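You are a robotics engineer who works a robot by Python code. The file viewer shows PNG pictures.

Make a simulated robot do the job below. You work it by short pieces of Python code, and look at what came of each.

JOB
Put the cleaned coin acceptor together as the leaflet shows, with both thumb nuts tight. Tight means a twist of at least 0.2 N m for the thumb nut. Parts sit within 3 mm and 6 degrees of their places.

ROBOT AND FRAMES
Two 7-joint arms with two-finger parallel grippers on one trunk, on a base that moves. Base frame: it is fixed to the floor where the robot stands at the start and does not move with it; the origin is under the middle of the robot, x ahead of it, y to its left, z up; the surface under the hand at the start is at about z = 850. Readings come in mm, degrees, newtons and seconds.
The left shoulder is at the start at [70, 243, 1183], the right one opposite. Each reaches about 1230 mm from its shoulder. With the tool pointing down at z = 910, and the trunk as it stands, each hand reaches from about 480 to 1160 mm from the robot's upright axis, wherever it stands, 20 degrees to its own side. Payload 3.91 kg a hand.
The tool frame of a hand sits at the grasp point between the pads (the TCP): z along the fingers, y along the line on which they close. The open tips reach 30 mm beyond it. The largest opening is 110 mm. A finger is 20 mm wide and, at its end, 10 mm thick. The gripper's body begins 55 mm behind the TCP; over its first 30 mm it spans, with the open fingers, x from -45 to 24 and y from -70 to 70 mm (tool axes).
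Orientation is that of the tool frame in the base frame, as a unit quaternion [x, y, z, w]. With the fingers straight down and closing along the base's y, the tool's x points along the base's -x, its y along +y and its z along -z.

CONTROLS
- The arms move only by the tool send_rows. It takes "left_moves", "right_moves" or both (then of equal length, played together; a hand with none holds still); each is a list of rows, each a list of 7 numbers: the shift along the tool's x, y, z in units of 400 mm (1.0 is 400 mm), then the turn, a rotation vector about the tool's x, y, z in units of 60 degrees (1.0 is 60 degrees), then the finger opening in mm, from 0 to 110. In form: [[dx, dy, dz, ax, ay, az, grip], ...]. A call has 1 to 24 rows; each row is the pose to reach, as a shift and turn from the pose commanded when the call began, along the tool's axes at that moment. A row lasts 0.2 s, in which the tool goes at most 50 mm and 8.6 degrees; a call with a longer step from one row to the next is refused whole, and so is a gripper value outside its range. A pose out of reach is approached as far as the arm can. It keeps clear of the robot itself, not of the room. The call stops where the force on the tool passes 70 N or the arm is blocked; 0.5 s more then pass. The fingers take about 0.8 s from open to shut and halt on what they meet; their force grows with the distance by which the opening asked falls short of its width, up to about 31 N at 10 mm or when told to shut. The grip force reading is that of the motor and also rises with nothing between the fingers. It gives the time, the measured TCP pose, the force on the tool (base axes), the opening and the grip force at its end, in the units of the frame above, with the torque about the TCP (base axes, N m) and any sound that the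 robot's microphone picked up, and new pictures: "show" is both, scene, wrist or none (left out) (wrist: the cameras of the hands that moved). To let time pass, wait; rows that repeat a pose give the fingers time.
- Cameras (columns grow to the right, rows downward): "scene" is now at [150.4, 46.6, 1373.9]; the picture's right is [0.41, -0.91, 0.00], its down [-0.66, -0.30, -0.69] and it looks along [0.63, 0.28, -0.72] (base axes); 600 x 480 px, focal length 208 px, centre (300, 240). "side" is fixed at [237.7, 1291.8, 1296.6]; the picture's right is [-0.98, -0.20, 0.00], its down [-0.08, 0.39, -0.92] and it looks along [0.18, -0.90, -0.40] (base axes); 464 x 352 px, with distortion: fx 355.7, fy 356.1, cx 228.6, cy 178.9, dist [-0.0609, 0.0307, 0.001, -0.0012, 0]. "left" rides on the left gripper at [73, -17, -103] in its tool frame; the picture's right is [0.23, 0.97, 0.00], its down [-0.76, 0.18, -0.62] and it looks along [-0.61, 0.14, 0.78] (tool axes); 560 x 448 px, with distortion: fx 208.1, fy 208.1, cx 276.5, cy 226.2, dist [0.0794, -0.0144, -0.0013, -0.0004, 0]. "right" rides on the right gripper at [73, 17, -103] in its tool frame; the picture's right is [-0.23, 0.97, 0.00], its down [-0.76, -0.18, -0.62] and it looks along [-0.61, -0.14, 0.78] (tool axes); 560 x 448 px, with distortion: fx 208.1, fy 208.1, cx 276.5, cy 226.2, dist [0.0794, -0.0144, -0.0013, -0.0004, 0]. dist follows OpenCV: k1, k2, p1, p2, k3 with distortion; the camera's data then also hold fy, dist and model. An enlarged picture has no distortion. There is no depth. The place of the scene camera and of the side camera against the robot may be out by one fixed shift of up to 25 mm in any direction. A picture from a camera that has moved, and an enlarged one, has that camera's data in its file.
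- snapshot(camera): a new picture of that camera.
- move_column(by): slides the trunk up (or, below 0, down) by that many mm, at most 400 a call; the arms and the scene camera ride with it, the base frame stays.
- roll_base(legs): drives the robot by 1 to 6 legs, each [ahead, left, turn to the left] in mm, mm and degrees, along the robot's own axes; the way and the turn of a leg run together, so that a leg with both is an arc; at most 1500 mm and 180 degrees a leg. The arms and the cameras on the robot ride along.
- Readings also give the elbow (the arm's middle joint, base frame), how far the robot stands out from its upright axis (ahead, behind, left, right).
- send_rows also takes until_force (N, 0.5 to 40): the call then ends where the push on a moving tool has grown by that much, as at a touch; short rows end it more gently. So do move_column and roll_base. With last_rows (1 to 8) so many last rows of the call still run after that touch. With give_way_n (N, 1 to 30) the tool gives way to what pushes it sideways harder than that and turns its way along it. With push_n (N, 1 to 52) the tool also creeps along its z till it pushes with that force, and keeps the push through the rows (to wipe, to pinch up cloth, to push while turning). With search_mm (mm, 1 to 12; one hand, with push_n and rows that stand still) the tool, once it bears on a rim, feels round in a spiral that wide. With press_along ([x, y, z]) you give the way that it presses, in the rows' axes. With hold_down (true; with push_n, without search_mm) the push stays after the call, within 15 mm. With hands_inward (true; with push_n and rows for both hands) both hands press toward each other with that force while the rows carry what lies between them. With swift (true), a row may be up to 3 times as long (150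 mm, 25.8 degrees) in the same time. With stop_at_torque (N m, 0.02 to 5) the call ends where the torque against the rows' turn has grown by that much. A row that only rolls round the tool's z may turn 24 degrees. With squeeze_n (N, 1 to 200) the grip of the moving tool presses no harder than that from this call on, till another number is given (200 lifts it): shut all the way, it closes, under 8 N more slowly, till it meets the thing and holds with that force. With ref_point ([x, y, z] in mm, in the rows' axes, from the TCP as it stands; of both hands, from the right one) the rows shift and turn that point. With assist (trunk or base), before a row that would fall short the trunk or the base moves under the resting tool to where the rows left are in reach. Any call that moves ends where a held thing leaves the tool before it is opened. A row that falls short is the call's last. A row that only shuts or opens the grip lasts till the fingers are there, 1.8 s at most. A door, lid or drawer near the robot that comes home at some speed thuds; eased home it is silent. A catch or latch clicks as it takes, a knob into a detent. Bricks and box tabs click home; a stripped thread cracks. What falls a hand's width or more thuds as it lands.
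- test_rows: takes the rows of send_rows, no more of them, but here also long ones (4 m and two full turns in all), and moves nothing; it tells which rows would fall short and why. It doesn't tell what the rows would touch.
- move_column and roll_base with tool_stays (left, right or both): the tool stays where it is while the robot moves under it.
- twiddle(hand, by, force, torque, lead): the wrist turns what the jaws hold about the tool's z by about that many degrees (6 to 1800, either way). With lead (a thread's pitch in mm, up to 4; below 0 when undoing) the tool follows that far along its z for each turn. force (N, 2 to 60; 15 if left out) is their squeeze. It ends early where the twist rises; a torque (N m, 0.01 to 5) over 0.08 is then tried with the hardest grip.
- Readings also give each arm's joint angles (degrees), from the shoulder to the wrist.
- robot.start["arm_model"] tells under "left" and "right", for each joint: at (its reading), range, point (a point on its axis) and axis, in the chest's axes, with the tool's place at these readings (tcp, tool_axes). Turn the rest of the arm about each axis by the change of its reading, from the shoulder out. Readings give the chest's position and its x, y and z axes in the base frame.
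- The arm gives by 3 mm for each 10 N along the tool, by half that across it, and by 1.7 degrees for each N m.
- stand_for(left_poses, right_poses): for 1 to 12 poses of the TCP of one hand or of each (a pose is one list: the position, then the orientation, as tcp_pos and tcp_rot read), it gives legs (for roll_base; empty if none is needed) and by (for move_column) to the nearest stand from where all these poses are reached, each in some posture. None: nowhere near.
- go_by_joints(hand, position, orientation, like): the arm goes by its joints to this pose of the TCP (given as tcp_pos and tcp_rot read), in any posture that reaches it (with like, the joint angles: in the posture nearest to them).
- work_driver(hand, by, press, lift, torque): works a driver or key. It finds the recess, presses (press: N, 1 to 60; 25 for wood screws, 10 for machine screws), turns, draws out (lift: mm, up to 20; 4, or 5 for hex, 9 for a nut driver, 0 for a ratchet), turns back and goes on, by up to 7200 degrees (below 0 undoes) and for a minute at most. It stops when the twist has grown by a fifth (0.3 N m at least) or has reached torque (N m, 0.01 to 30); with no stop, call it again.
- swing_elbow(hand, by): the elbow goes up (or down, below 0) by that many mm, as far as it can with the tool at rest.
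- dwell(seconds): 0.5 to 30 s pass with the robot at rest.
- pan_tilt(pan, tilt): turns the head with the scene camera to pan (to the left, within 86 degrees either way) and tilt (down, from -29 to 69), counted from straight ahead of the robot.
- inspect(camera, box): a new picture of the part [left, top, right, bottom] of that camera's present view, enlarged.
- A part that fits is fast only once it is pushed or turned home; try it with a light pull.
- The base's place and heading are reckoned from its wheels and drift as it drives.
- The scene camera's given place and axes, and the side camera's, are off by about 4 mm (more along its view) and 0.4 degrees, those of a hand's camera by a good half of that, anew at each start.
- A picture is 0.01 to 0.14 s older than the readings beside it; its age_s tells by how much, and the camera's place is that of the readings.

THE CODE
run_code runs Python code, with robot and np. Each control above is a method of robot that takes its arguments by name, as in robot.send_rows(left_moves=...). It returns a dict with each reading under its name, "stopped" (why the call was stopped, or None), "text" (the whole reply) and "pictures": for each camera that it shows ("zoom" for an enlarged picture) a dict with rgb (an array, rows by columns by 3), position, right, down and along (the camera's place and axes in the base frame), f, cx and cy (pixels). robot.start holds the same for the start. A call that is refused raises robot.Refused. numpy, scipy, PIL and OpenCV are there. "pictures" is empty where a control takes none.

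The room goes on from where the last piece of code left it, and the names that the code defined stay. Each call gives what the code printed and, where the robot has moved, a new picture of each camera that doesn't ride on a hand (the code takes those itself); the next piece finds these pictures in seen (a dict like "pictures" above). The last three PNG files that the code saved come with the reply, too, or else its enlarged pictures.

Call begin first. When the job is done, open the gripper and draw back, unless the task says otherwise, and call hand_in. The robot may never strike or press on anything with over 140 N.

Request:
begin()

```text
The code runs in /workdir/runs/start0.
clock: 0.0
left_tcp_pos: [478.0, 575.4, 1214.4]
left_tcp_rot: [0.0, 1.0, 0.0, 0.0]
left_force: [-0.5, -0.5, -0.5]
left_torque: [-0.02, 0.02, 0.01]
left_opening: 110.0
left_gripper_force: 0.1
left_joint angles: [-54.2, 86.7, 84.2, 123.0, 105.3, -115.7, 33.3]
left_elbow: [75.5, 784.1, 1185.5]
right_tcp_pos: [637.2, 78.9, 1217.2]
right_tcp_rot: [0.0, 1.0, -0.001, 0.0]
right_force: [0.6, 0.3, 1.3]
right_torque: [-0.03, 0.01, -0.01]
right_opening: 110.1
right_gripper_force: 0.0
right_joint angles: [89.5, 17.7, -63.4, 106.8, 97.3, -115.2, 90.6]
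right_elbow: [595.5, -374.5, 1195.6]
trunk travel left (down, up): [-628.0, 312.0]
robot x, y, heading: [2.1, 2.7, -0.0]
stands out: [705.0, 270.0, 871.0, 455.0]
chest position: [9.0, 4.4, 1182.3]
chest axes: [[1.0, 0.0, -0.0075], [0.0, 1.0, -0.0043], [0.0075, 0.0043, 1.0]]
head pan, tilt: [24.3, 45.9]
at 0 s; pictures: scene, side
```

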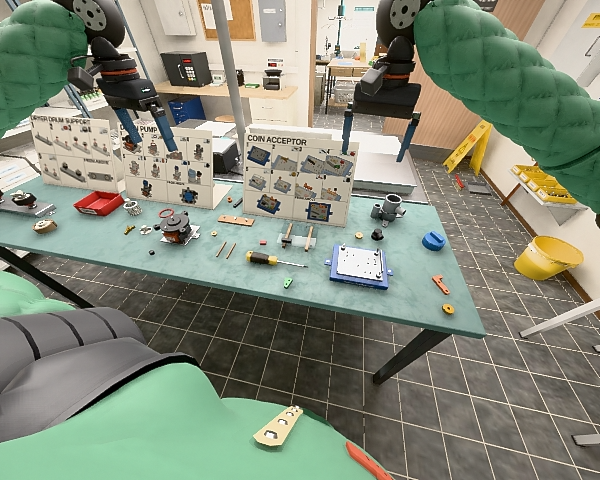

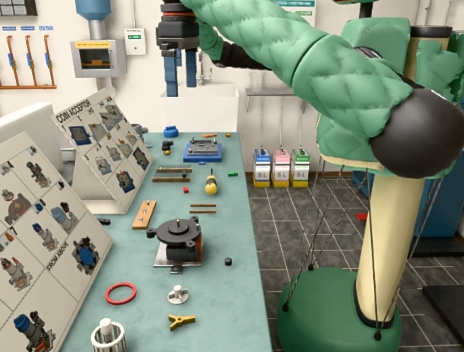

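```python
from PIL import Image
import cv2
def save(pic,name):
    Image.fromarray(np.asarray(pic['rgb']).astype(np.uint8)).save(name)
r=robot.inspect(camera='scene',box=[235,120,365,230]); save(r['pictures']['zoom'],'a.png'); print(r['text'])
r=robot.inspect(camera='scene',box=[320,190,470,320]); save(r['pictures']['zoom'],'b.png')
r=robot.inspect(camera='scene',box=[205,190,335,300]); save(r['pictures']['zoom'],'c.png')
print(robot.start.keys())
print(robot.start['arm_model'])
for k,v in robot.start['pictures'].items(): print(k,{a:b for a,b in v.items() if a!='rgb'})
```

```text
4.36 times; it has an f, cx and cy of its own
dict_keys(['stopped', 'text', 'clock', 'left_tcp_pos', 'left_tcp_rot', 'left_force', 'left_torque', 'left_opening', 'left_gripper_force', 'left_joint angles', 'left_elbow', 'right_tcp_pos', 'right_tcp_rot', 'right_force', 'right_torque', 'right_opening', 'right_gripper_force', 'right_joint angles', 'right_elbow', 'trunk travel left (down, up)', 'robot x, y, heading', 'stands out', 'chest position', 'chest axes', 'head pan, tilt', 'pictures', 'arm_model'])
{'left': {'at': [-54.19, 86.71, 84.2, 123.04, 105.25, -115.72, 33.27], 'range': [[-66.0, 170.0], [-23.0, 147.0], [-147.0, 147.0], [2.0, 144.0], [-164.0, 164.0], [-115.0, 115.0], [-172.0, 172.0]], 'point': [[61.1, 150.8, 1.8], [61.1, 237.4, 2.2], [53.6, 399.4, -2.6], [68.0, 779.5, 4.9], [203.3, 732.1, 84.6], [456.8, 562.9, 234.0], [457.6, 563.4, 179.1]], 'axis': [[0.0, -1.0, -0.0043], [0.5912, 0.0035, -0.8065], [0.0463, -0.9985, 0.0297], [0.5068, -0.0021, -0.8621], [-0.7469, 0.4983, -0.4403], [-0.5486, -0.8359, -0.0153], [-0.0143, -0.0089, 0.9999]], 'slides': [False, False, False, False, False, False, False], 'tcp': [459.6, 564.6, 44.1], 'tool_axes': [[-0.9999, 0.0002, -0.0143], [0.0001, 1.0, 0.0089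], [0.0143, 0.0089, -0.9999]]}, 'right': {'at': [89.52, 17.67, -63.37, 106.81, 97.29, -115.24, 90.6], 'range': [[-66.0, 170.0], [-23.0, 147.0], [-147.0, 147.0], [2.0, 144.0], [-164.0, 164.0], [-115.0, 115.0], [-172.0, 172.0]], 'point': [[61.1, -160.9, 0.5], [61.1, -247.5, 0.1], [215.7, -296.8, -0.2], [586.5, -380.2, 15.7], [620.8, -237.8, 89.6], [615.6, 68.1, 236.6], [616.3, 68.5, 181.6]], 'axis': [[0.0, -1.0, -0.0043], [-0.0009, 0.0043, -1.0], [0.9528, -0.3035, -0.0022], [-0.1352, -0.4308, 0.8923], [-0.0154, 0.9013, 0.4329], [0.9998, 0.0103, 0.0143], [0.0142, 0.0073, -0.9999]], 'slides': [False, False, False, False, False, False, False], 'tcp': [618.3, 69.5, 46.6], 'tool_axes': [[-0.9999, 0.0002, -0.0142], [0.0001, 1.0, 0.0073], [0.0142, 0.0073, -0.9999]]}}
scene {'position': array([ 150.4,   46.6, 1373.9]), 'right': array([ 4.117e-01, -9.113e-01,  8.000e-04]), 'down': array([-0.6598, -0.2987, -0.6895]), 'along': array([ 0.6286,  0.2833, -0.7243]), 'f': 208.0, 'cx': 300.0, 'cy': 240.0, 'age_s': 0.104}
right {'position': array([ 563.3,   97.2, 1321.1]), 'right': array([2.270e-01, 9.739e-01, 6.000e-04]), 'down': array([ 0.7621, -0.1779,  0.6225]), 'along': array([ 0.6064, -0.1409, -0.7826]), 'f': 208.1, 'cx': 276.5, 'cy': 226.2, 'fy': 208.1, 'dist': array([ 0.0794, -0.0144, -0.0013, -0.0004,  0.    ]), 'model': 'radial', 'age_s': 0.112}
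left {'position': array([ 404.1,  559.1, 1317.1]), 'right': array([-0.2271,  0.9739,  0.001 ]), 'down': array([0.7624, 0.1771, 0.6224]), 'along': array([ 0.606 ,  0.1421, -0.7827]), 'f': 208.1, 'cx': 276.5, 'cy': 226.2, 'fy': 208.1, 'dist': array([ 0.0794, -0.0144, -0.0013, -0.0004,  0.    ]), 'model': 'radial', 'age_s': 0.114}
side {'position': array([ 237.7, 1291.8, 1296.6]), 'right': array([-0.9801, -0.1986,  0.    ]), 'down': array([-0.0792,  0.3912, -0.9169]), 'along': array([ 0.1821, -0.8986, -0.3991]), 'f': 355.7, 'cx': 228.6, 'cy': 178.9, 'fy': 356.1, 'dist': array([-0.0609,  0.0307,  0.001 , -0.0012,  0.    ]), 'model': 'radial', 'age_s': 0.09}
at 0 s; pictures: a.png, b.png, c.png
```

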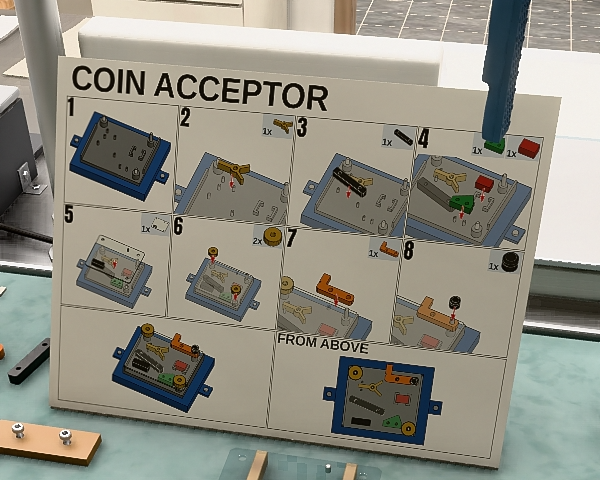

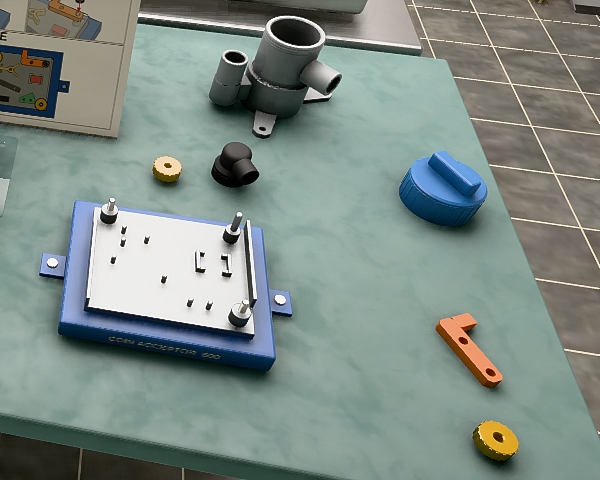

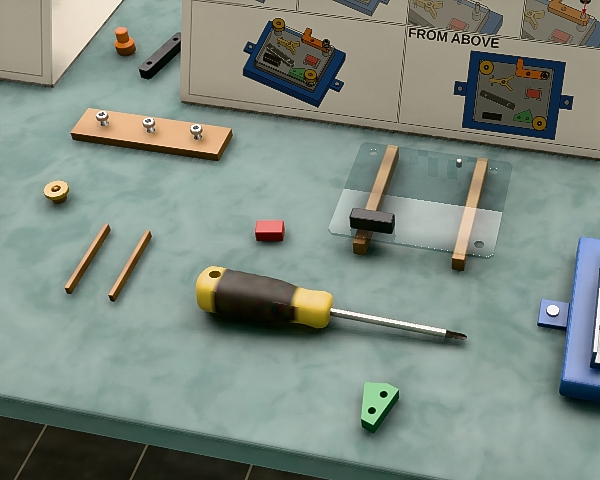

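```python
r=robot.inspect(camera='scene',box=[243,135,303,183]); save(r['pictures']['zoom'],'a.png'); print(r['text'])
r=robot.inspect(camera='scene',box=[296,140,360,190]); save(r['pictures']['zoom'],'b.png')
r=robot.inspect(camera='scene',box=[290,180,355,230]); save(r['pictures']['zoom'],'c.png')
```

```text
10.00 times; it has an f, cx and cy of its own
at 0 s; pictures: a.png, b.png, c.png
```

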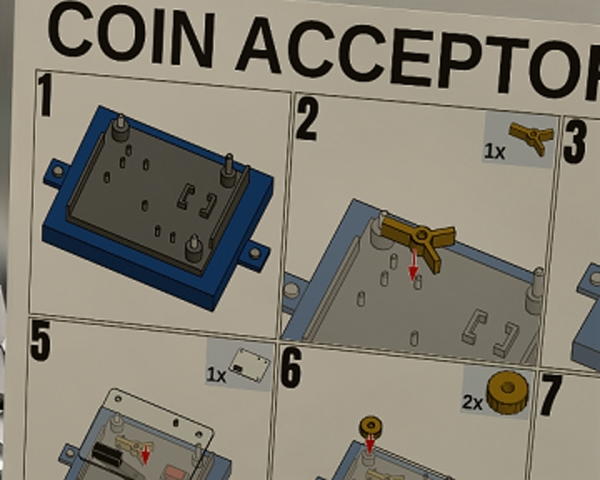

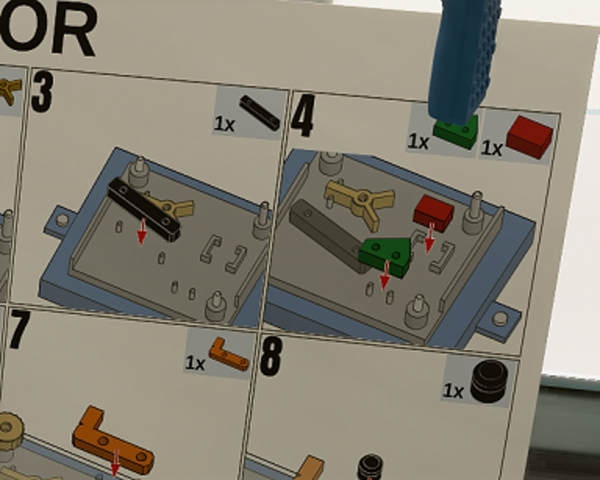

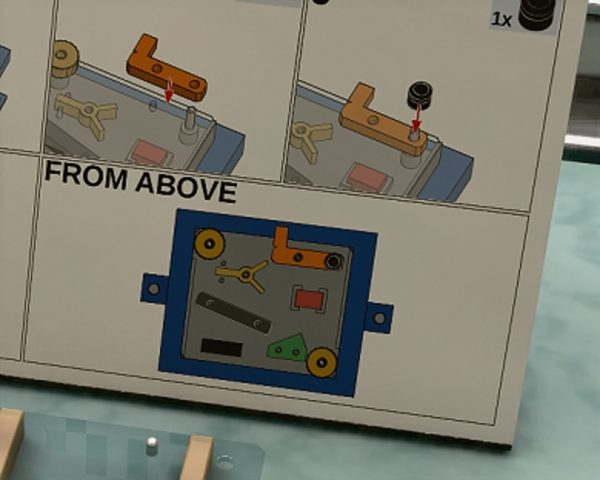

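```python
r=robot.inspect(camera='scene',box=[80,160,240,290]); save(r['pictures']['zoom'],'a.png'); print(r['text'])
r=robot.snapshot(camera='right'); save(r['pictures']['right'],'b.png')
r=robot.snapshot(camera='left'); save(r['pictures']['left'],'c.png')
```

```text
3.69 times; it has an f, cx and cy of its own
at 0 s; pictures: a.png, b.png, c.png
```

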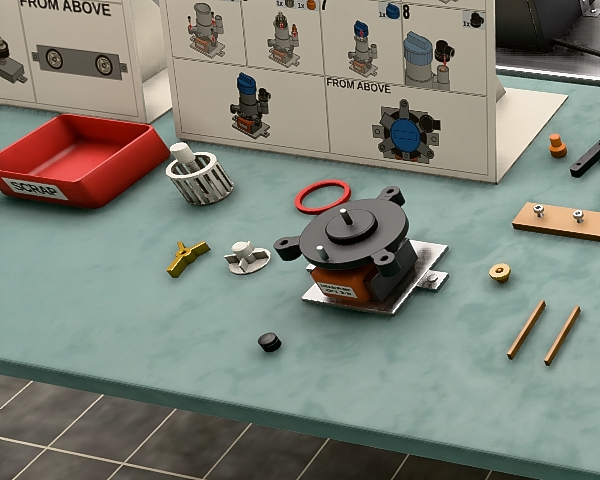

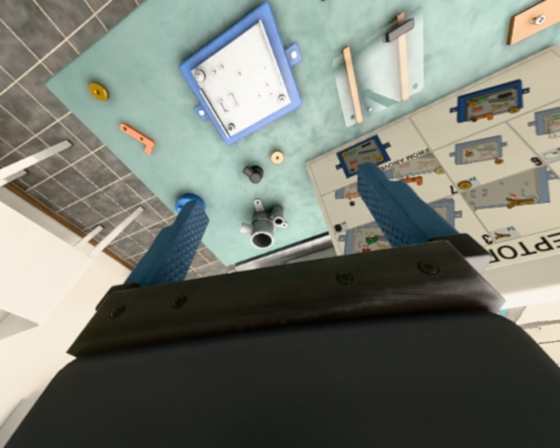

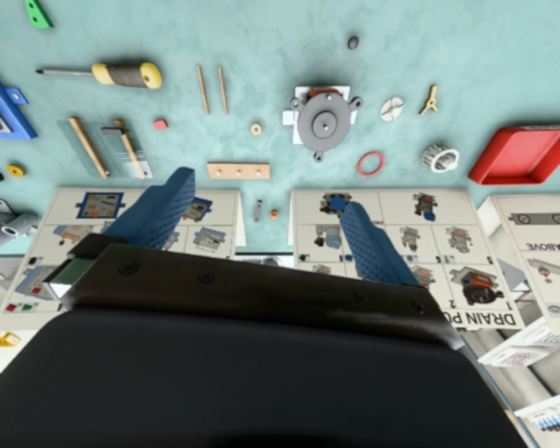

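```python
from scipy.spatial.transform import Rotation as Rot
np.set_printoptions(precision=2,suppress=True,linewidth=150)
def ray(pic,u,v):
    f=pic['f']; fy=pic.get('fy',f)
    if pic.get('dist') is not None:
        K=np.array([[f,0,pic['cx']],[0,fy,pic['cy']],[0,0,1.]])
        p=cv2.undistortPointsIter(np.array([[[u,v]]],float),K,np.array(pic['dist'],float),None,None,(3,50,1e-9))[0,0]
        x,y=p
    else:
        x=(u-pic['cx'])/f; y=(v-pic['cy'])/fy
    d=x*np.array(pic['right'])+y*np.array(pic['down'])+np.array(pic['along'])
    return np.array(pic['position'],float), d/np.linalg.norm(d)
def onz(pic,u,v,z):
    o,d=ray(pic,u,v); return o+d*(z-o[2])/d[2]
def proj(pic,P):
    P=np.atleast_2d(np.array(P,float))-np.array(pic['position'])
    c=np.stack([P@pic['right'],P@pic['down'],P@pic['along']],1)
    f=pic['f']; fy=pic.get('fy',f)
    K=np.array([[f,0,pic['cx']],[0,fy,pic['cy']],[0,0,1.]])
    dist=np.array(pic['dist'],float) if pic.get('dist') is not None else np.zeros(5)
    uv,_=cv2.projectPoints(c,np.zeros(3),np.zeros(3),K,dist)
    return uv[:,0,:]
def tri(obs):
    A=np.zeros((3,3));b=np.zeros(3)
    rs=[ray(*o) for o in obs]
    for o,d in rs:
        M=np.eye(3)-np.outer(d,d);A+=M;b+=M@o
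    P=np.linalg.solve(A,b)
    return P,[round(float(np.linalg.norm(np.cross(P-o,d))),2) for o,d in rs]
S=robot.start['pictures']
for n,(u,v) in dict(cradle=(130,230),rail=(237,200),wedge=(288,283),magnet=(263,242),cover=(297,240),nut1=(359,235),nut2=(448,309),brass=(214,234),lever=(441,284),cap=(152,252),base=(360,265),corner=(485,335),corner2=(432,206),edgeL=(0,244),leafL=(243,213),leafR=(346,227),leaf2R=(213,208),leaf2L=(127,196)).items():
    print(n,onz(S['scene'],u,v,855))
print(tri([(S['scene'],263,242),(S['left'],160,124)]))
print(tri([(S['scene'],152,252),(S['left'],353,42)]))
print(tri([(S['scene'],448,309),(S['right'],98,91)]))
print(tri([(S['scene'],359,235),(S['right'],277,157)]))
print(tri([(S['scene'],246,126),(S['left'],237,259)]))
```

```text
cradle [393.3  828.52 855.  ]
rail [703.35 587.25 855.  ]
wedge [430.8  210.69 855.  ]
magnet [540.08 360.7  855.  ]
cover [596.48 258.97 855.  ]
nut1 [708.72  70.06 855.  ]
nut2 [ 533.21 -206.3   855.  ]
brass [501.92 538.97 855.  ]
lever [ 608.73 -190.67  855.  ]
cap [352.35 667.19 855.  ]
base [579.99  36.65 855.  ]
corner [ 496.88 -285.    855.  ]
corner2 [ 997.61 -162.46  855.  ]
edgeL [ 165.93 1164.83  855.  ]
leafL [641.85 513.85 855.  ]
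leafR [730.15 123.12 855.  ]
leaf2R [618.42 642.56 855.  ]
leaf2L [ 531.88 1036.21  855.  ]
(array([554.03, 362.34, 851.19]), [9.53, 9.53])
(array([360.72, 682.56, 840.31]), [3.29, 3.29])
(array([ 545.33, -221.56,  848.08]), [11.08, 11.08])
(array([739.14,  64.36, 828.86]), [7.11, 7.11])
(array([ 715.66,  531.27, 1103.64]), [53.08, 53.08])
at 0 s; pictures: none, as the robot has not moved
```

```python
ST=dict(robot.start)
GR={'left':110.,'right':110.}
R0=Rot.from_quat([0,1,0,0])
def upd(r):
    for k,v in r.items():
        if k not in('pictures','text'): ST[k]=v
    return r
def pose(h): return np.array(ST[h+'_tcp_pos'],float),Rot.from_quat(ST[h+'_tcp_rot'])
def down(yaw,tilt=0.):
    # tilt>0: fingers lean so that they point away from the camera side
    return Rot.from_euler('z',yaw,degrees=True)*R0*Rot.from_euler('y',-tilt,degrees=True)
def yawof(R):
    y=R.apply([0,1,0]); return np.degrees(np.arctan2(-y[0],y[1]))
def mkrows(h,P,R=None,grip=None,step=40.,astep=7.,hold=0,p0=None,r0=None):
    p,r=pose(h)
    if p0 is not None: p=p0
    if r0 is not None: r=r0
    if R is None: R=r
    if P is None: P=p
    d=r.inv().apply(np.array(P,float)-p); rv=np.degrees((r.inv()*R).as_rotvec())
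    n=int(max(1,np.ceil(np.linalg.norm(d)/step),np.ceil(np.linalg.norm(rv)/astep)))
    g=GR[h] if grip is None else grip
    rows=[list(map(float,np.r_[d*(i+1)/n/400,rv*(i+1)/n/60,g])) for i in range(n)]
    return rows+[rows[-1]]*hold
def brief(h,r=None):
    p,R=pose(h); z=R.apply([0,0,1])
    print(f"{h} t={ST['clock']:.1f} p={p} yaw={yawof(R):.2f} z={np.round(z,3).tolist()} F={ST[h+'_force']} T={ST[h+'_torque']} open={ST[h+'_opening']} gf={ST[h+'_gripper_force']} stop={ST.get('stopped')}")
def send(h,rows,**kw):
    r=upd(robot.send_rows(**{h+'_moves':rows},**kw)); GR[h]=rows[-1][6]
    return r
def move(h,P=None,R=None,grip=None,step=40.,astep=7.,hold=0,quiet=False,**kw):
    p,r_=pose(h)
    if P is None: P=p
    if R is None: R=r_
    for it in range(6):
        rows=mkrows(h,P,R,grip,step,astep,hold)
        last=len(rows)<=24
        r=send(h,rows[:24],**kw)
        if last or r['stopped']: break
    if not quiet: brief(h)
    if r['stopped'] or 'short' in r['text'] : print('  !!',[l for l in r['text'].split('\n') if not l.startswith(('left_','right_','chest','head','trunk','robot x','stands'))])
    return r
def test(h,P,R=None):
    rows=mkrows(h,P,R,step=60,astep=12)[:24]
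    r=robot.test_rows(**{h+'_moves':rows}); print(r['text']); return r
def snap(c,name=None):
    r=robot.snapshot(camera=c); p=r['pictures'][c]
    if c in('left','right'): p['tcp']=pose(c)
    if name: save(p,name)
    return p
def zoom(c,box,name=None):
    r=robot.inspect(camera=c,box=[int(round(b)) for b in box]); p=r['pictures']['zoom']
    if c in('left','right'): p['tcp']=pose(c); p['cam']=c
    if name: save(p,name)
    return p
def zoomat(c,P,half,name=None):
    s=snap(c); u,v=proj(s,P)[0]
    H,W=s['rgb'].shape[:2]; hw=half; hh=half*H/W
    u=np.clip(u,hw,W-hw); v=np.clip(v,hh,H-hh)
    return zoom(c,[u-hw,v-hh,u+hw,v+hh],name)
test('right',[600,30,1020],down(13))
r=move('right',[600,30,1020],down(13))
print(r['text'])
s=snap('right','a.png')
z=zoomat('right',[595,30,880],90,'b.png')
print({a:b for a,b in z.items() if a!='rgb'},z['rgb'].shape)
```

```text
every row is in reach
right t=2.5 p=[ 599.6   29.4 1023. ] yaw=12.63 z=[-0.004, -0.0, -1.0] F=[0.0, -1.2, 0.2] T=[0.02, 0.04, -0.01] open=110.1 gf=0.1 stop=None
clock: 2.5
left_tcp_pos: [477.9, 575.2, 1214.2]
left_tcp_rot: [0.0, 1.0, 0.0, -0.001]
left_force: [0.5, -1.5, 0.5]
left_torque: [-0.03, 0.03, -0.02]
left_opening: 110.0
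left_gripper_force: 0.1
left_joint angles: [-54.6, 86.6, 84.4, 123.0, 105.2, -115.5, 33.1]
left_elbow: [74.7, 785.7, 1182.1]
right_tcp_pos: [599.6, 29.4, 1023.0]
right_tcp_rot: [-0.11, 0.994, 0.0, -0.002]
right_force: [0.0, -1.2, 0.2]
right_torque: [0.02, 0.04, -0.01]
right_opening: 110.1
right_gripper_force: 0.1
right_joint angles: [88.2, 28.9, -84.1, 119.7, 90.8, -94.9, 78.1]
right_elbow: [559.3, -473.5, 1173.6]
right joints allow a turn about the tool's z of: [90.0, -240.0]
trunk travel left (down, up): [-628.0, 312.0]
robot x, y, heading: [2.1, 2.7, -0.0]
stands out: [664.0, 270.0, 870.0, 545.0]
chest position: [8.5, 4.8, 1184.4]
chest axes: [[1.0, -0.0001, -0.0071], [0.0001, 1.0, -0.0036], [0.0071, 0.0036, 1.0]]
head pan, tilt: [24.3, 45.9]
{'position': array([ 523.8,   30.7, 1127.3]), 'right': array([ 0.01,  1.  , -0.  ]), 'down': array([ 0.78, -0.  ,  0.62]), 'along': array([ 0.62, -0.  , -0.78]), 'f': 656.9, 'cx': 278.2, 'cy': 484.4, 'age_s': 0.107, 'tcp': (array([ 599.6,   29.4, 1023. ]), Rotation.from_matrix(array([[-0.98, -0.22, -0.  ],
                            [-0.22,  0.98, -0.  ],
                            [ 0.  ,  0.  , -1.  ]]))), 'cam': 'right'} (445, 560, 3)
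at 2 s; pictures: scene, side, a.png, b.png
```

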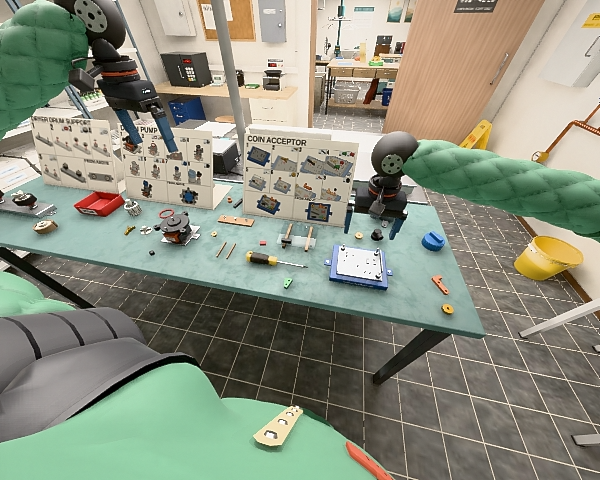

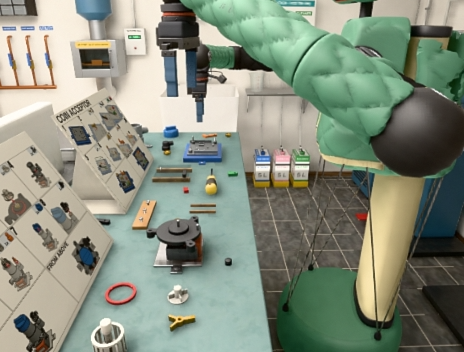

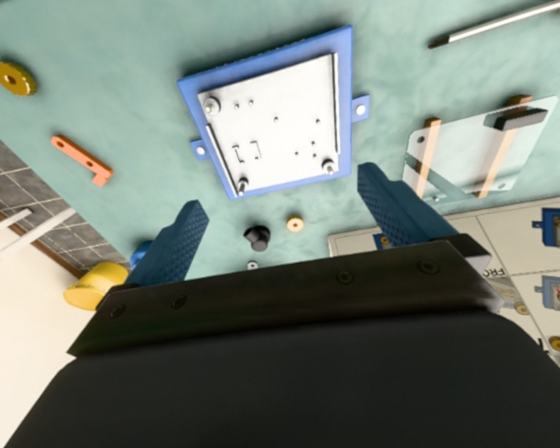

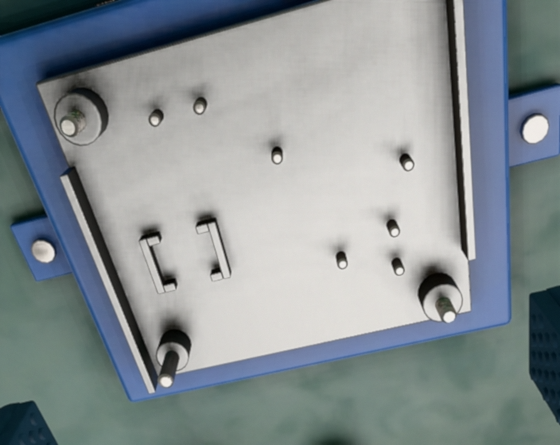

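```python
V={}
V['r0']=z
def views(h,name,P,R,tgt,half,fn=None):
    move(h,P,R,hold=1)
    V[name]=zoomat(h,tgt,half,fn); return V[name]
B=[600,25,880]
views('right','r1',[610,25,985],down(13),B,110,'a.png')
views('right','r2',[600,50,985],down(80),B,110,'b.png')
views('right','r3',[610,0,985],down(-55),B,110,'c.png')
```

```text
right t=3.2 p=[608.7  25.7 984.8] yaw=13.21 z=[0.004, 0.0, -1.0] F=[-0.1, 0.2, 0.3] T=[-0.01, -0.03, -0.02] open=110.1 gf=0.1 stop=None
right t=5.5 p=[600.9  49.1 984.9] yaw=80.18 z=[-0.0, -0.003, -1.0] F=[0.8, 0.8, -0.3] T=[-0.01, 0.03, -0.02] open=110.1 gf=0.0 stop=None
right t=9.9 p=[610.1   1.8 985.8] yaw=-55.28 z=[0.0, 0.004, -1.0] F=[-0.1, 0.0, 0.7] T=[0.01, 0.0, -0.01] open=110.1 gf=0.1 stop=None
at 10 s; pictures: scene, side, a.png, b.png, c.png
```

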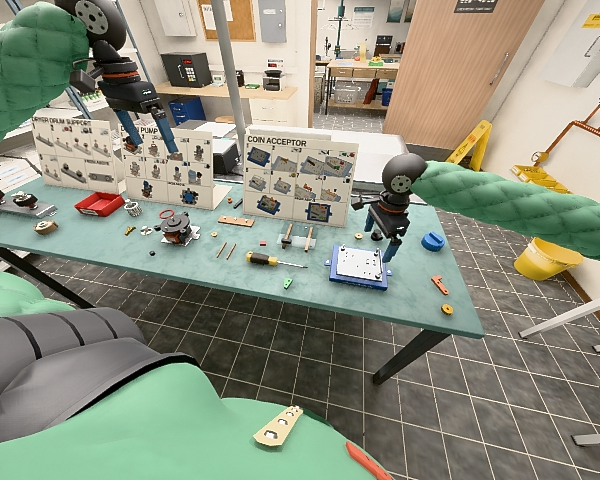

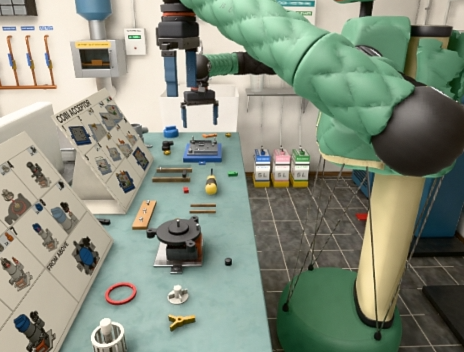

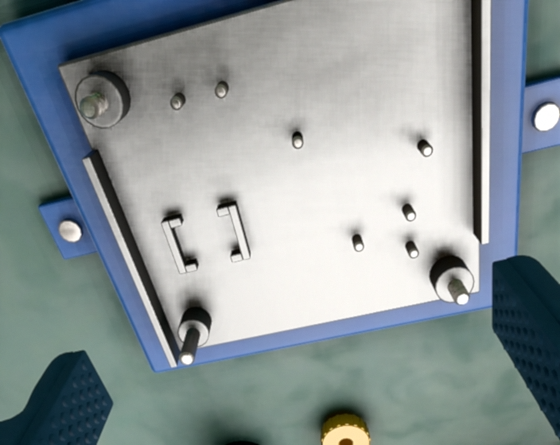

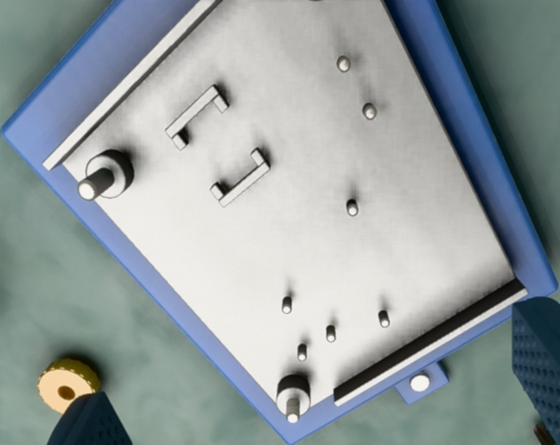

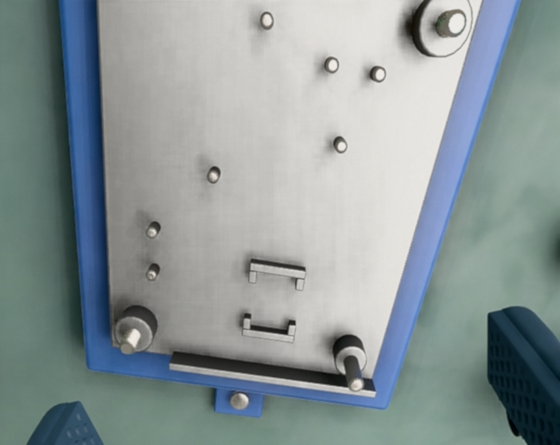

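```python
from scipy.optimize import least_squares
from scipy import ndimage as ndi
obs={'r0':dict(W1=(155,119),W2=(200,106),R2=(277,157),R1=(408,163),S1=(394,230),S2=(398,269),C=(342,262),A=(449,317),P=(165,381),B=(68,127),tR=(43,251),tL=(535,128)),
'r1':dict(W1=(177,103),W2=(222,90),R2=(297,142),R1=(427,150),S1=(410,215),S2=(413,252),C=(358,245),A=(462,298),P=(186,359),B=(88,108),tR=(70,230),tL=(547,116)),
'r2':dict(W1=(344,64),W2=(369,112),R2=(352,210),R1=(384,321),S1=(331,336),S2=(302,356),C=(287,307),A=(293,418),P=(87,191),tL=(420,382)),
'r3':dict(W1=(152,274),W2=(152,231),R2=(214,176),R1=(267,20),S1=(332,65),S2=(379,74),C=(341,146),A=(456,22),P=(356,385),B=(128,348),tR=(239,401))}
def patch(pic,u,v,hw=15,k=4):
    M=np.array([[1/k,0,u-hw+0.5/k],[0,1/k,v-hw+0.5/k]])
    return cv2.warpAffine(np.ascontiguousarray(pic['rgb']).astype(np.uint8),M,(2*hw*k,2*hw*k),flags=cv2.INTER_CUBIC|cv2.WARP_INVERSE_MAP)
def montage(obs,keys,name,hw=14,k=4):
    rows=[]
    for vn,o in obs.items():
        row=[]
        for key in keys:
            if key in o:
                p=patch(V[vn],*o[key],hw,k).copy(); c=hw*k
                cv2.drawMarker(p,(c,c),(255,0,0),cv2.MARKER_CROSS,7,1)
                cv2.putText(p,vn+key,(2,10),0,0.35,(255,0,255),1)
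            else: p=np.zeros((2*hw*k,2*hw*k,3),np.uint8)
            row.append(p)
        rows.append(np.hstack(row))
    Image.fromarray(np.vstack(rows)).save(name)
keys=list(obs['r0'].keys())
montage(obs,keys[:6],'a.png',14,6); montage(obs,keys[6:],'b.png',14,6)
for k in keys:
    print(k,tri([(V[v],*o[k]) for v,o in obs.items() if k in o]))
```

```text
W1 (array([562.45,  -8.13, 889.72]), [1.21, 1.34, 0.88, 0.57])
W2 (array([559.09,   6.35, 888.97]), [1.09, 1.51, 1.15, 0.63])
R2 (array([573.88,  30.68, 889.93]), [1.05, 1.3, 1.08, 0.66])
R1 (array([576.17,  74.05, 889.46]), [0.87, 1.39, 0.88, 0.77])
S1 (array([597.5 ,  71.47, 890.27]), [0.77, 1.33, 0.78, 0.72])
S2 (array([611.21,  74.52, 890.83]), [1.02, 1.48, 1.03, 0.69])
C (array([608.77,  53.81, 889.98]), [0.78, 1.39, 0.76, 0.82])
A (array([622.37,  91.29, 906.58]), [0.65, 1.53, 0.75, 0.67])
P (array([643.59, -10.77, 914.17]), [1.17, 1.3, 1.0, 0.32])
B (array([561.79, -33.14, 902.47]), [0.95, 1.5, 0.55])
tR (array([613.5 , -64.49, 860.27]), [1.02, 1.5, 0.48])
tL (array([570.62, 123.83, 861.17]), [0.97, 1.06, 0.89])
at 10 s; pictures: a.png, b.png
```

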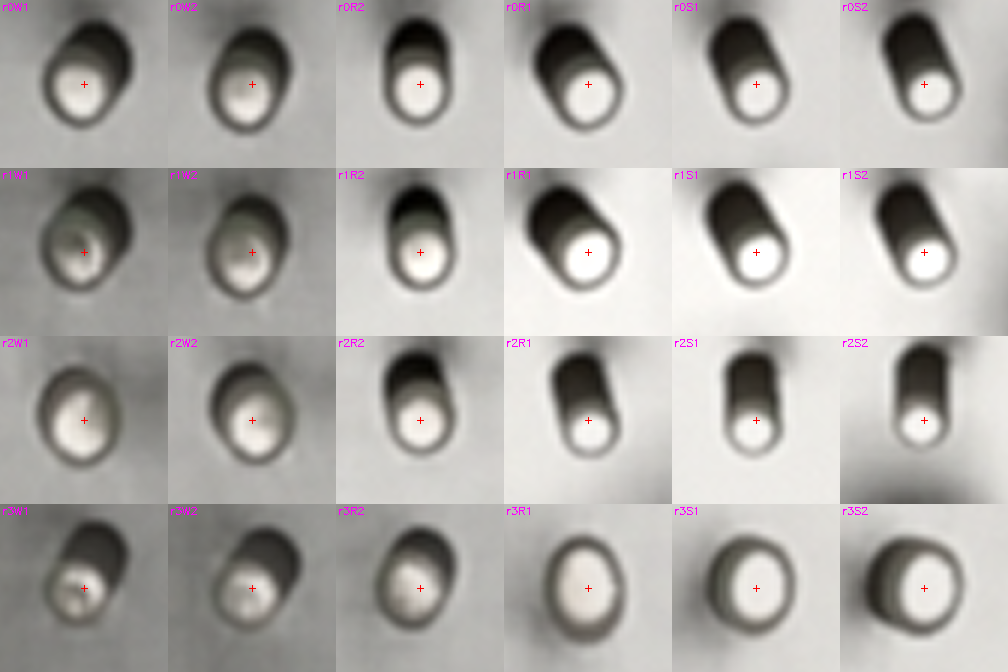

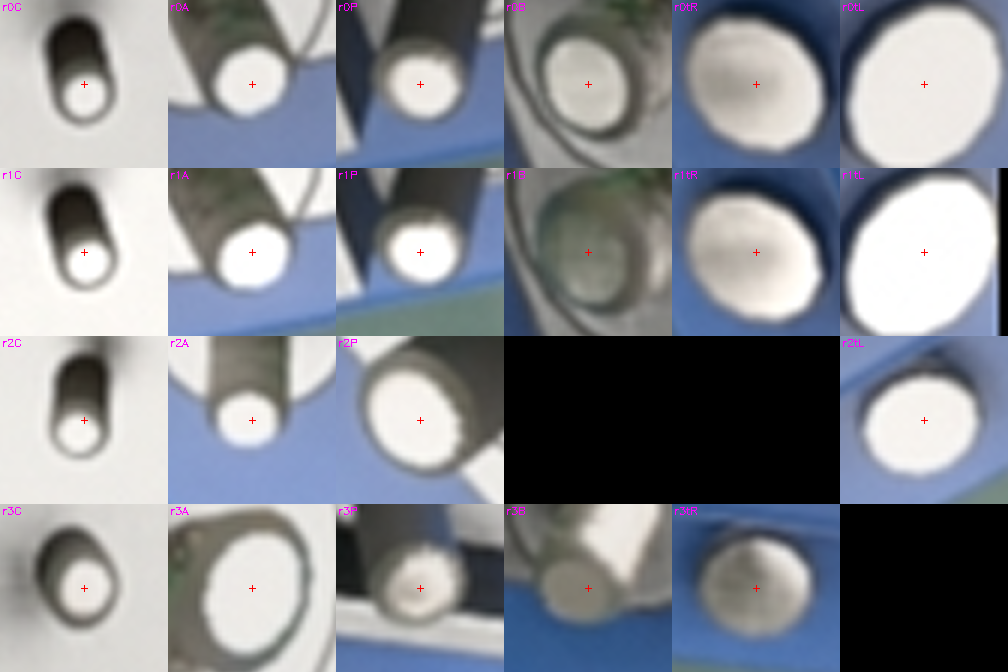

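```python
corr={'r0':dict(W1=(-4,6),W2=(-6,8),R2=(-3,6),R1=(2,9),S1=(1,4),S2=(5,6),C=(1,11),A=(-2,-4),P=(1,1),B=(2,-2),tR=(0,0),tL=(0,1)),
'r1':dict(W1=(-4,4),W2=(-8,10),R2=(1,6),R1=(0,3),S1=(1,6),S2=(3,6),C=(4,7),A=(1,4),P=(0,-1),B=(0,6),tR=(-1,4),tL=(0,5)),
'r2':dict(W1=(-3,2),W2=(2,4),R2=(0,2),R1=(3,9),S1=(-3,7),S2=(-4,2),C=(-6,11),A=(-4,0),P=(-6,0),tL=(-3,3)),
'r3':dict(W1=(-7,4),W2=(-5,5),R2=(-8,2),R1=(-4,-3),S1=(3,-1),S2=(5,0),C=(1,1),A=(0,3),P=(0,-2),B=(-8,0),tR=(0,-3))}
for v in corr:
    for k,(a,b) in corr[v].items():
        u,w=obs[v][k]; obs[v][k]=(u+a/6,w+b/6)
CAL={'left':np.zeros(6),'right':np.zeros(6)}
def fix(pic,c=None,extra=None):
    # camera corrected by the mount error c (tool axes: shift mm, turn deg)
    if 'tcp' not in pic: return pic
    if c is None: c=CAL[pic.get('cam','right')]
    p,R=pic['tcp']; q=dict(pic)
    dR=R*Rot.from_rotvec(np.radians(c[3:6]))*R.inv()
    q['position']=np.array(pic['position'])+R.apply(c[:3])
    if extra is not None:
        q['position']=q['position']+extra[:3]; dR=Rot.from_rotvec(np.radians(extra[3:]))*dR
    A=np.array([pic['right'],pic['down'],pic['along']]); U,_,Wt=np.linalg.svd(A); A=U@Wt
    q['right'],q['down'],q['along']=dR.apply(A)
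    return q
def bundle(obs,hands,sp=0.25,sr=0.05):
    keys=sorted({k for o in obs.values() for k in o}); vs=list(obs)
    X0=np.array([tri([(V[v],*o[k]) for v,o in obs.items() if k in o])[0] for k in keys])
    nh=len(hands)
    def un(x): return x[:6*nh].reshape(nh,6),x[6*nh:6*nh+6*len(vs)].reshape(-1,6),x[6*nh+6*len(vs):].reshape(-1,3)
    def res(x):
        c,e,X=un(x); r=[]
        for i,v in enumerate(vs):
            q=fix(V[v],c[hands.index(V[v]['cam'])],e[i]); ks=list(obs[v])
            r.append(((proj(q,X[[keys.index(k) for k in ks]])-np.array([obs[v][k] for k in ks]))/0.4).ravel())
        r.append((c/np.array([2.5]*3+[0.3]*3)).ravel()); r.append((e/np.array([sp]*3+[sr]*3)).ravel())
        return np.concatenate(r)
    s=least_squares(res,np.r_[np.zeros(6*nh+6*len(vs)),X0.ravel()])
    c,e,X=un(s.x); cov=np.linalg.inv(s.jac.T@s.jac)
    print('cal',c,'\nsd',np.sqrt(np.diag(cov))[:6*nh],'\nrms',np.sqrt(np.mean(s.fun**2))); print(e)
    return c,dict(zip(keys,X))
c,PT=bundle(obs,['right'])
for k in PT: print(k,PT[k])
```

```text
cal [[ 2.81  0.15  0.39 -0.18 -0.29 -0.06]] 
sd [0.67 0.55 2.5  0.13 0.14 0.29] 
rms 0.6922713250381238
[[-0.1   0.51  0.06  0.09  0.01 -0.03]
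 [ 0.62 -0.62  0.04 -0.09 -0.08 -0.  ]
 [-0.3  -0.14 -0.18 -0.02  0.05 -0.03]
 [-0.23  0.24  0.08  0.03  0.03  0.06]]
A [623.55  93.89 899.91]
B [560.73 -33.33 899.21]
C [609.54  55.17 884.1 ]
P [645.74 -11.86 907.22]
R1 [575.55  75.83 884.18]
R2 [573.23  31.07 884.18]
S1 [597.86  73.39 883.87]
S2 [612.24  76.73 883.81]
W1 [561.55  -8.96 884.03]
W2 [558.15   5.93 883.73]
tL [570.07 126.73 855.15]
tR [614.03 -65.56 855.06]
at 10 s; pictures: none, as the robot has not moved
```

```python
CAL['right']=c[0]
views('right','r4',[600,25,985],down(13,-25),B,110,'a.png')
views('right','r5',[585,20,960],down(13,25),B,110,'b.png')
views('right','r6',[600,25,975],Rot.from_euler('x',-22,degrees=True)*down(13,0),B,110,'c.png')
for v in['r4','r5','r6']:
    print(v,{k:tuple(np.round(proj(fix(V[v]),PT[k])[0],1)) for k in keys})
```

```text
right t=12.6 p=[599.8  24.3 984.3] yaw=13.23 z=[-0.411, -0.101, -0.906] F=[0.0, -0.1, -0.2] T=[0.01, 0.0, 0.01] open=110.1 gf=0.1 stop=None
right t=14.7 p=[584.   20.9 959.6] yaw=12.82 z=[0.412, 0.093, -0.906] F=[0.2, 0.5, 0.3] T=[-0.04, 0.03, -0.05] open=110.1 gf=0.1 stop=None
right t=16.7 p=[599.   23.3 975.3] yaw=14.14 z=[0.003, -0.369, -0.929] F=[0.2, -0.1, -0.3] T=[0.02, -0.02, -0.01] open=110.1 gf=0.0 stop=None
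r4 {'W1': (np.float64(200.6), np.float64(127.7)), 'W2': (np.float64(237.0), np.float64(119.7)), 'R2': (np.float64(297.7), np.float64(159.6)), 'R1': (np.float64(409.3), np.float64(168.3)), 'S1': (np.float64(398.1), np.float64(223.5)), 'S2': (np.float64(403.1), np.float64(258.1)), 'C': (np.float64(351.5), np.float64(249.9)), 'A': (np.float64(452.0), np.float64(296.1)), 'P': (np.float64(183.2), np.float64(341.4)), 'B': (np.float64(130.3), np.float64(122.5)), 'tR': (np.float64(99.4), np.float64(238.9)), 'tL': (np.float64(516.0), np.float64(156.6))}
r5 {'W1': (np.float64(150.4), np.float64(125.2)), 'W2': (np.float64(206.3), np.float64(109.3)), 'R2': (np.float64(301.2), np.float64(158.4)), 'R1': (np.float64(452.4), np.float64(158.2)), 'S1': (np.float64(425.3), np.float64(218.3)), 'S2': (np.float64(424.4), np.float64(250.0)), 'C': (np.float64(365.7), np.float64(248.4)), 'A': (np.float64(472.6), np.float64(303.5)), 'P': (np.float64(187.5), np.float64(374.9)), 'B': (np.float64(47.7), np.float64(166.2)), 'tR': (np.float64(24.2), np.float64(217.9)), 'tL': (np.float64(593.5), np.float64(73.4))}
r6 {'W1': (np.float64(191.7), np.float64(99.5)), 'W2': (np.float64(235.7), np.float64(91.4)), 'R2': (np.float64(306.7), np.float64(149.9)), 'R1': (np.float64(452.7), np.float64(174.3)), 'S1': (np.float64(423.5), np.float64(241.8)), 'S2': (np.float64(422.0), np.float64(282.5)), 'C': (np.float64(359.7), np.float64(265.0)), 'A': (np.float64(465.3), np.float64(344.8)), 'P': (np.float64(161.6), np.float64(343.9)), 'B': (np.float64(104.5), np.float64(100.0)), 'tR': (np.float64(97.5), np.float64(202.1)), 'tL': (np.float64(635.5), np.float64(147.7))}
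at 17 s; pictures: scene, side, a.png, b.png, c.png
```

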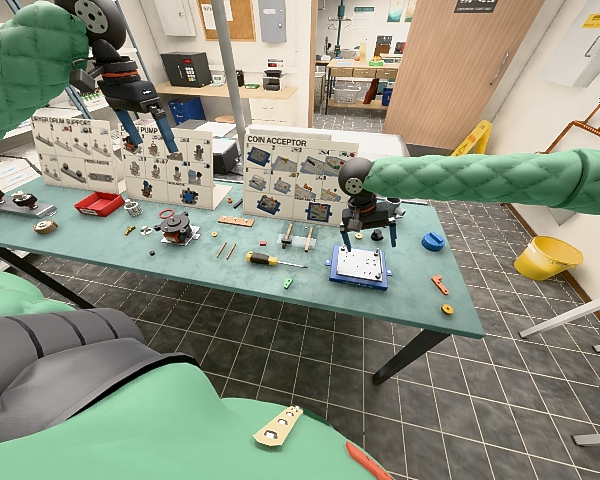

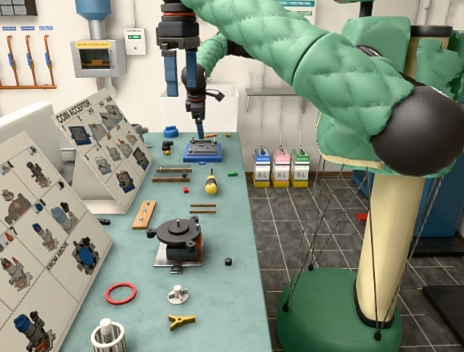

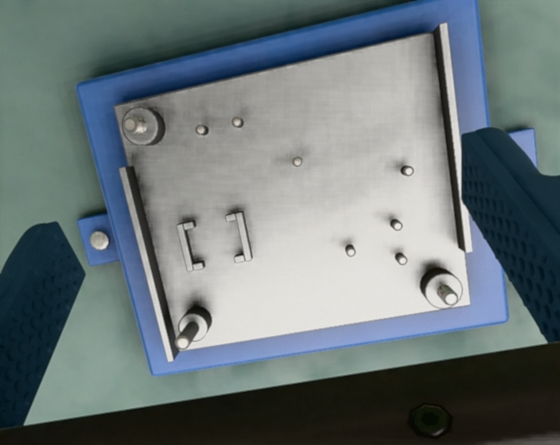

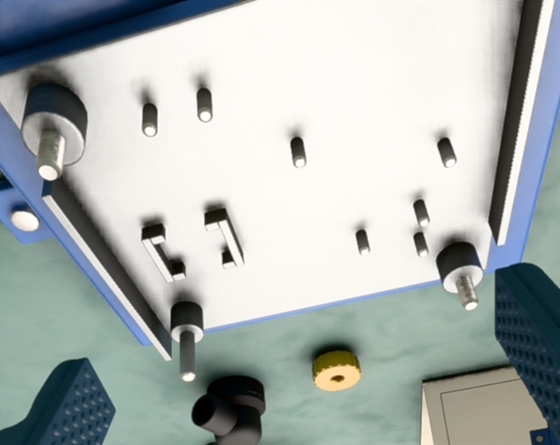

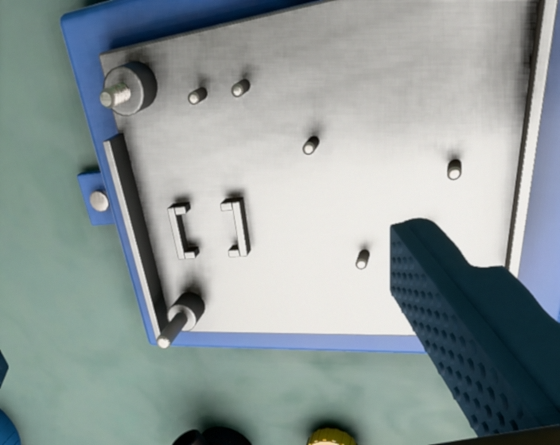

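```python
o2={'r4':dict(W1=(201,130),W2=(237,122),R2=(297,161),R1=(408,171),S1=(397,225),S2=(402,260),C=(350,251),A=(450,298),P=(182,342),B=(130,124),tR=(99,240)),
'r5':dict(W1=(149,130),W2=(205,115),R2=(299,162),R1=(450,162),S1=(423,221),S2=(422,252),C=(364,250),A=(471,304),P=(187,376),B=(47,172),tR=(24,220)),
'r6':dict(W1=(193,98),W2=(237,90),R2=(308,148),R1=(454,173),C=(361,264),P=(163,342),B=(106,99),tR=(99,201))}
montage(o2,keys[:6],'a.png',14,6); montage(o2,keys[6:],'b.png',14,6)
```

```text
at 17 s; pictures: a.png, b.png
```

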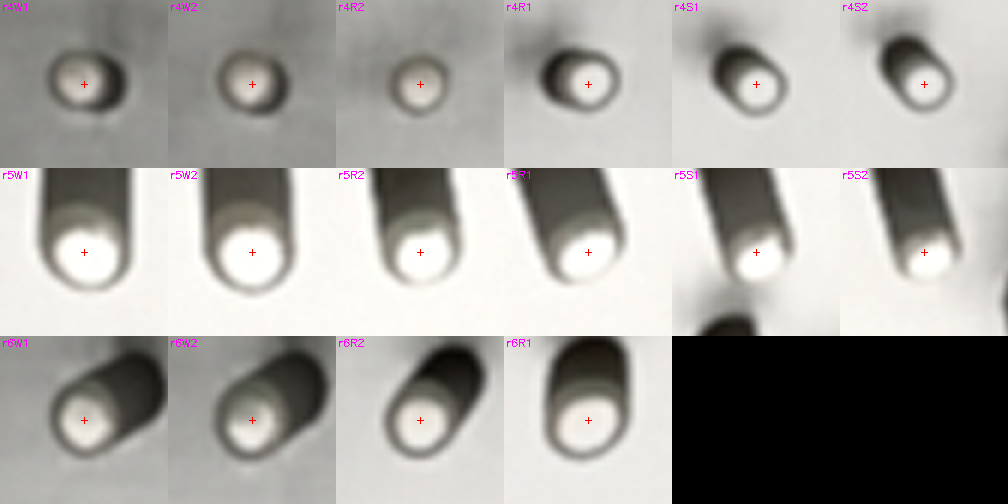

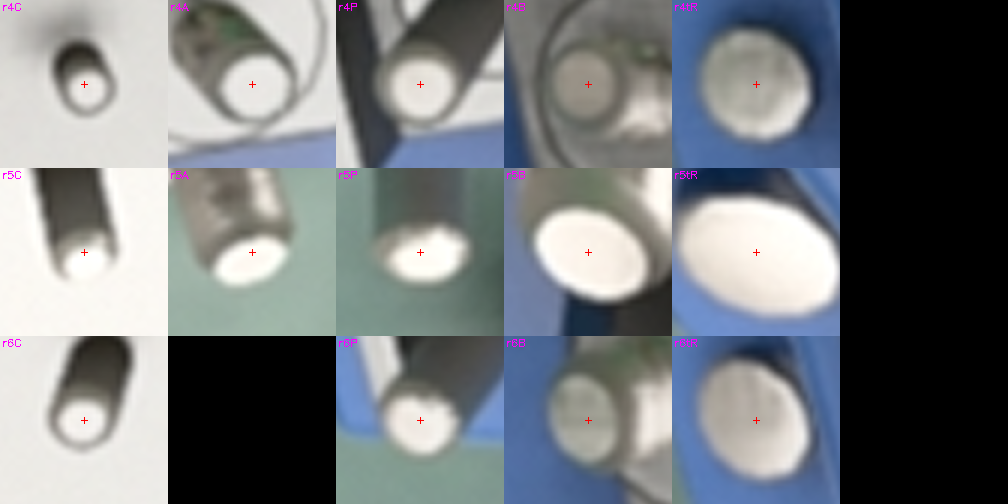

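```python
corr={'r4':dict(W1=(-4,-4),W2=(-4,-3),R2=(-2,0),R1=(3,-3),S1=(2,3),S2=(3,1),C=(4,4),A=(4,2),P=(0,4),B=(-2,0),tR=(-1,0)),
'r5':dict(W1=(1,4),W2=(-1,4),R2=(1,3),R1=(-1,3),S1=(3,6),S2=(3,5),C=(3,7),A=(-2,7),P=(4,2),B=(2,2),tR=(3,4)),
'r6':dict(W1=(0,3),W2=(-2,2),R2=(0,3),R1=(-1,4),C=(-3,1),P=(1,4),B=(-4,-1),tR=(-2,-1))}
for v in corr:
    for k,(a,b) in corr[v].items():
        u,w=o2[v][k]; o2[v][k]=(u+a/6,w+b/6)
obs.update(o2)
c,PT=bundle(obs,['right'],sp=0.4,sr=0.08)
CAL['right']=c[0]
for k in PT: print(k,PT[k])
L=robot.start['pictures']['left']
print(onz(L,55,187,850),onz(L,238,190,850),onz(L,291,190,850),onz(L,463,190,850))
move('right',[560,25,1030],down(13,0))
test('right',[540,270,1010],down(13,45))
```

```text
cal [[ 2.38  0.91  0.76  0.07 -0.28  0.01]] 
sd [0.65 0.48 1.05 0.1  0.12 0.17] 
rms 0.5553953754011977
[[ 0.12  0.58 -0.18  0.1  -0.   -0.05]
 [ 0.87 -0.76  0.01 -0.08 -0.09  0.  ]
 [-0.2  -0.22 -0.27 -0.04  0.05 -0.05]
 [-0.12  0.19  0.08  0.02  0.01  0.12]
 [-0.33  0.19 -0.04  0.01  0.06  0.04]
 [-0.68  0.35  0.06  0.03  0.   -0.05]
 [ 0.34 -0.32  0.34 -0.05 -0.06  0.02]]
A [623.72  93.33 900.38]
B [561.1  -33.04 900.43]
C [609.68  54.79 885.03]
P [645.74 -11.8  907.78]
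R1 [575.95  75.31 885.22]
R2 [573.56  30.85 885.13]
S1 [598.06  72.88 884.99]
S2 [612.39  76.2  884.73]
W1 [561.95  -8.88 885.15]
W2 [558.58   5.92 885.09]
tL [570.64 125.81 855.98]
tR [614.2  -65.51 855.97]
[769.71 109.32 850.  ] [674.74 523.6  850.  ] [644.36 653.02 850.  ] [ 555.67 1057.43  850.  ]
right t=18.0 p=[ 561.4   25.8 1031.2] yaw=12.97 z=[-0.002, -0.004, -1.0] F=[0.2, 0.0, -0.9] T=[-0.01, -0.02, -0.03] open=110.1 gf=0.0 stop=None
every row is in reach
at 18 s; pictures: scene, side
```

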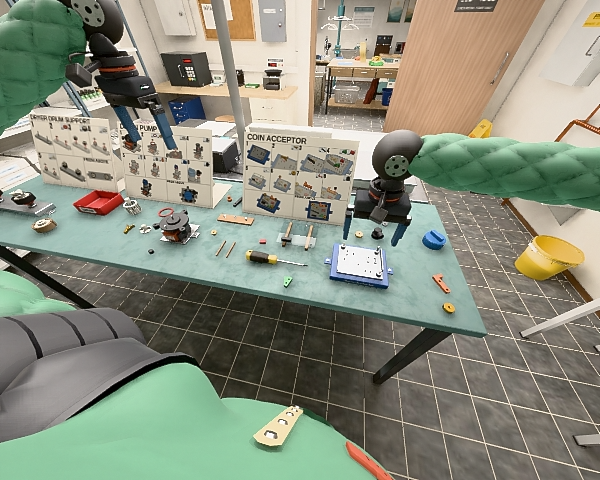

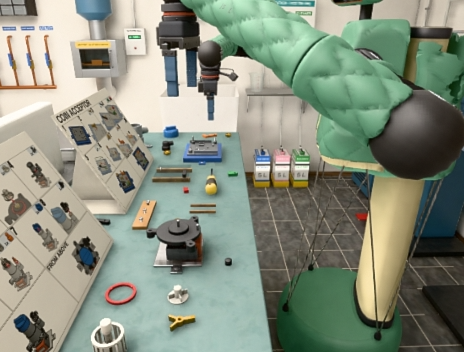

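```python
move('right',[620,270,1050],down(13,60),hold=1)
s=snap('right','a.png')
```

```text
right t=20.5 p=[ 620.5  271.2 1049.1] yaw=12.92 z=[0.844, 0.195, -0.499] F=[-0.2, 0.3, 0.0] T=[0.02, -0.03, 0.04] open=110.1 gf=0.1 stop=None
at 21 s; pictures: scene, side, a.png
```

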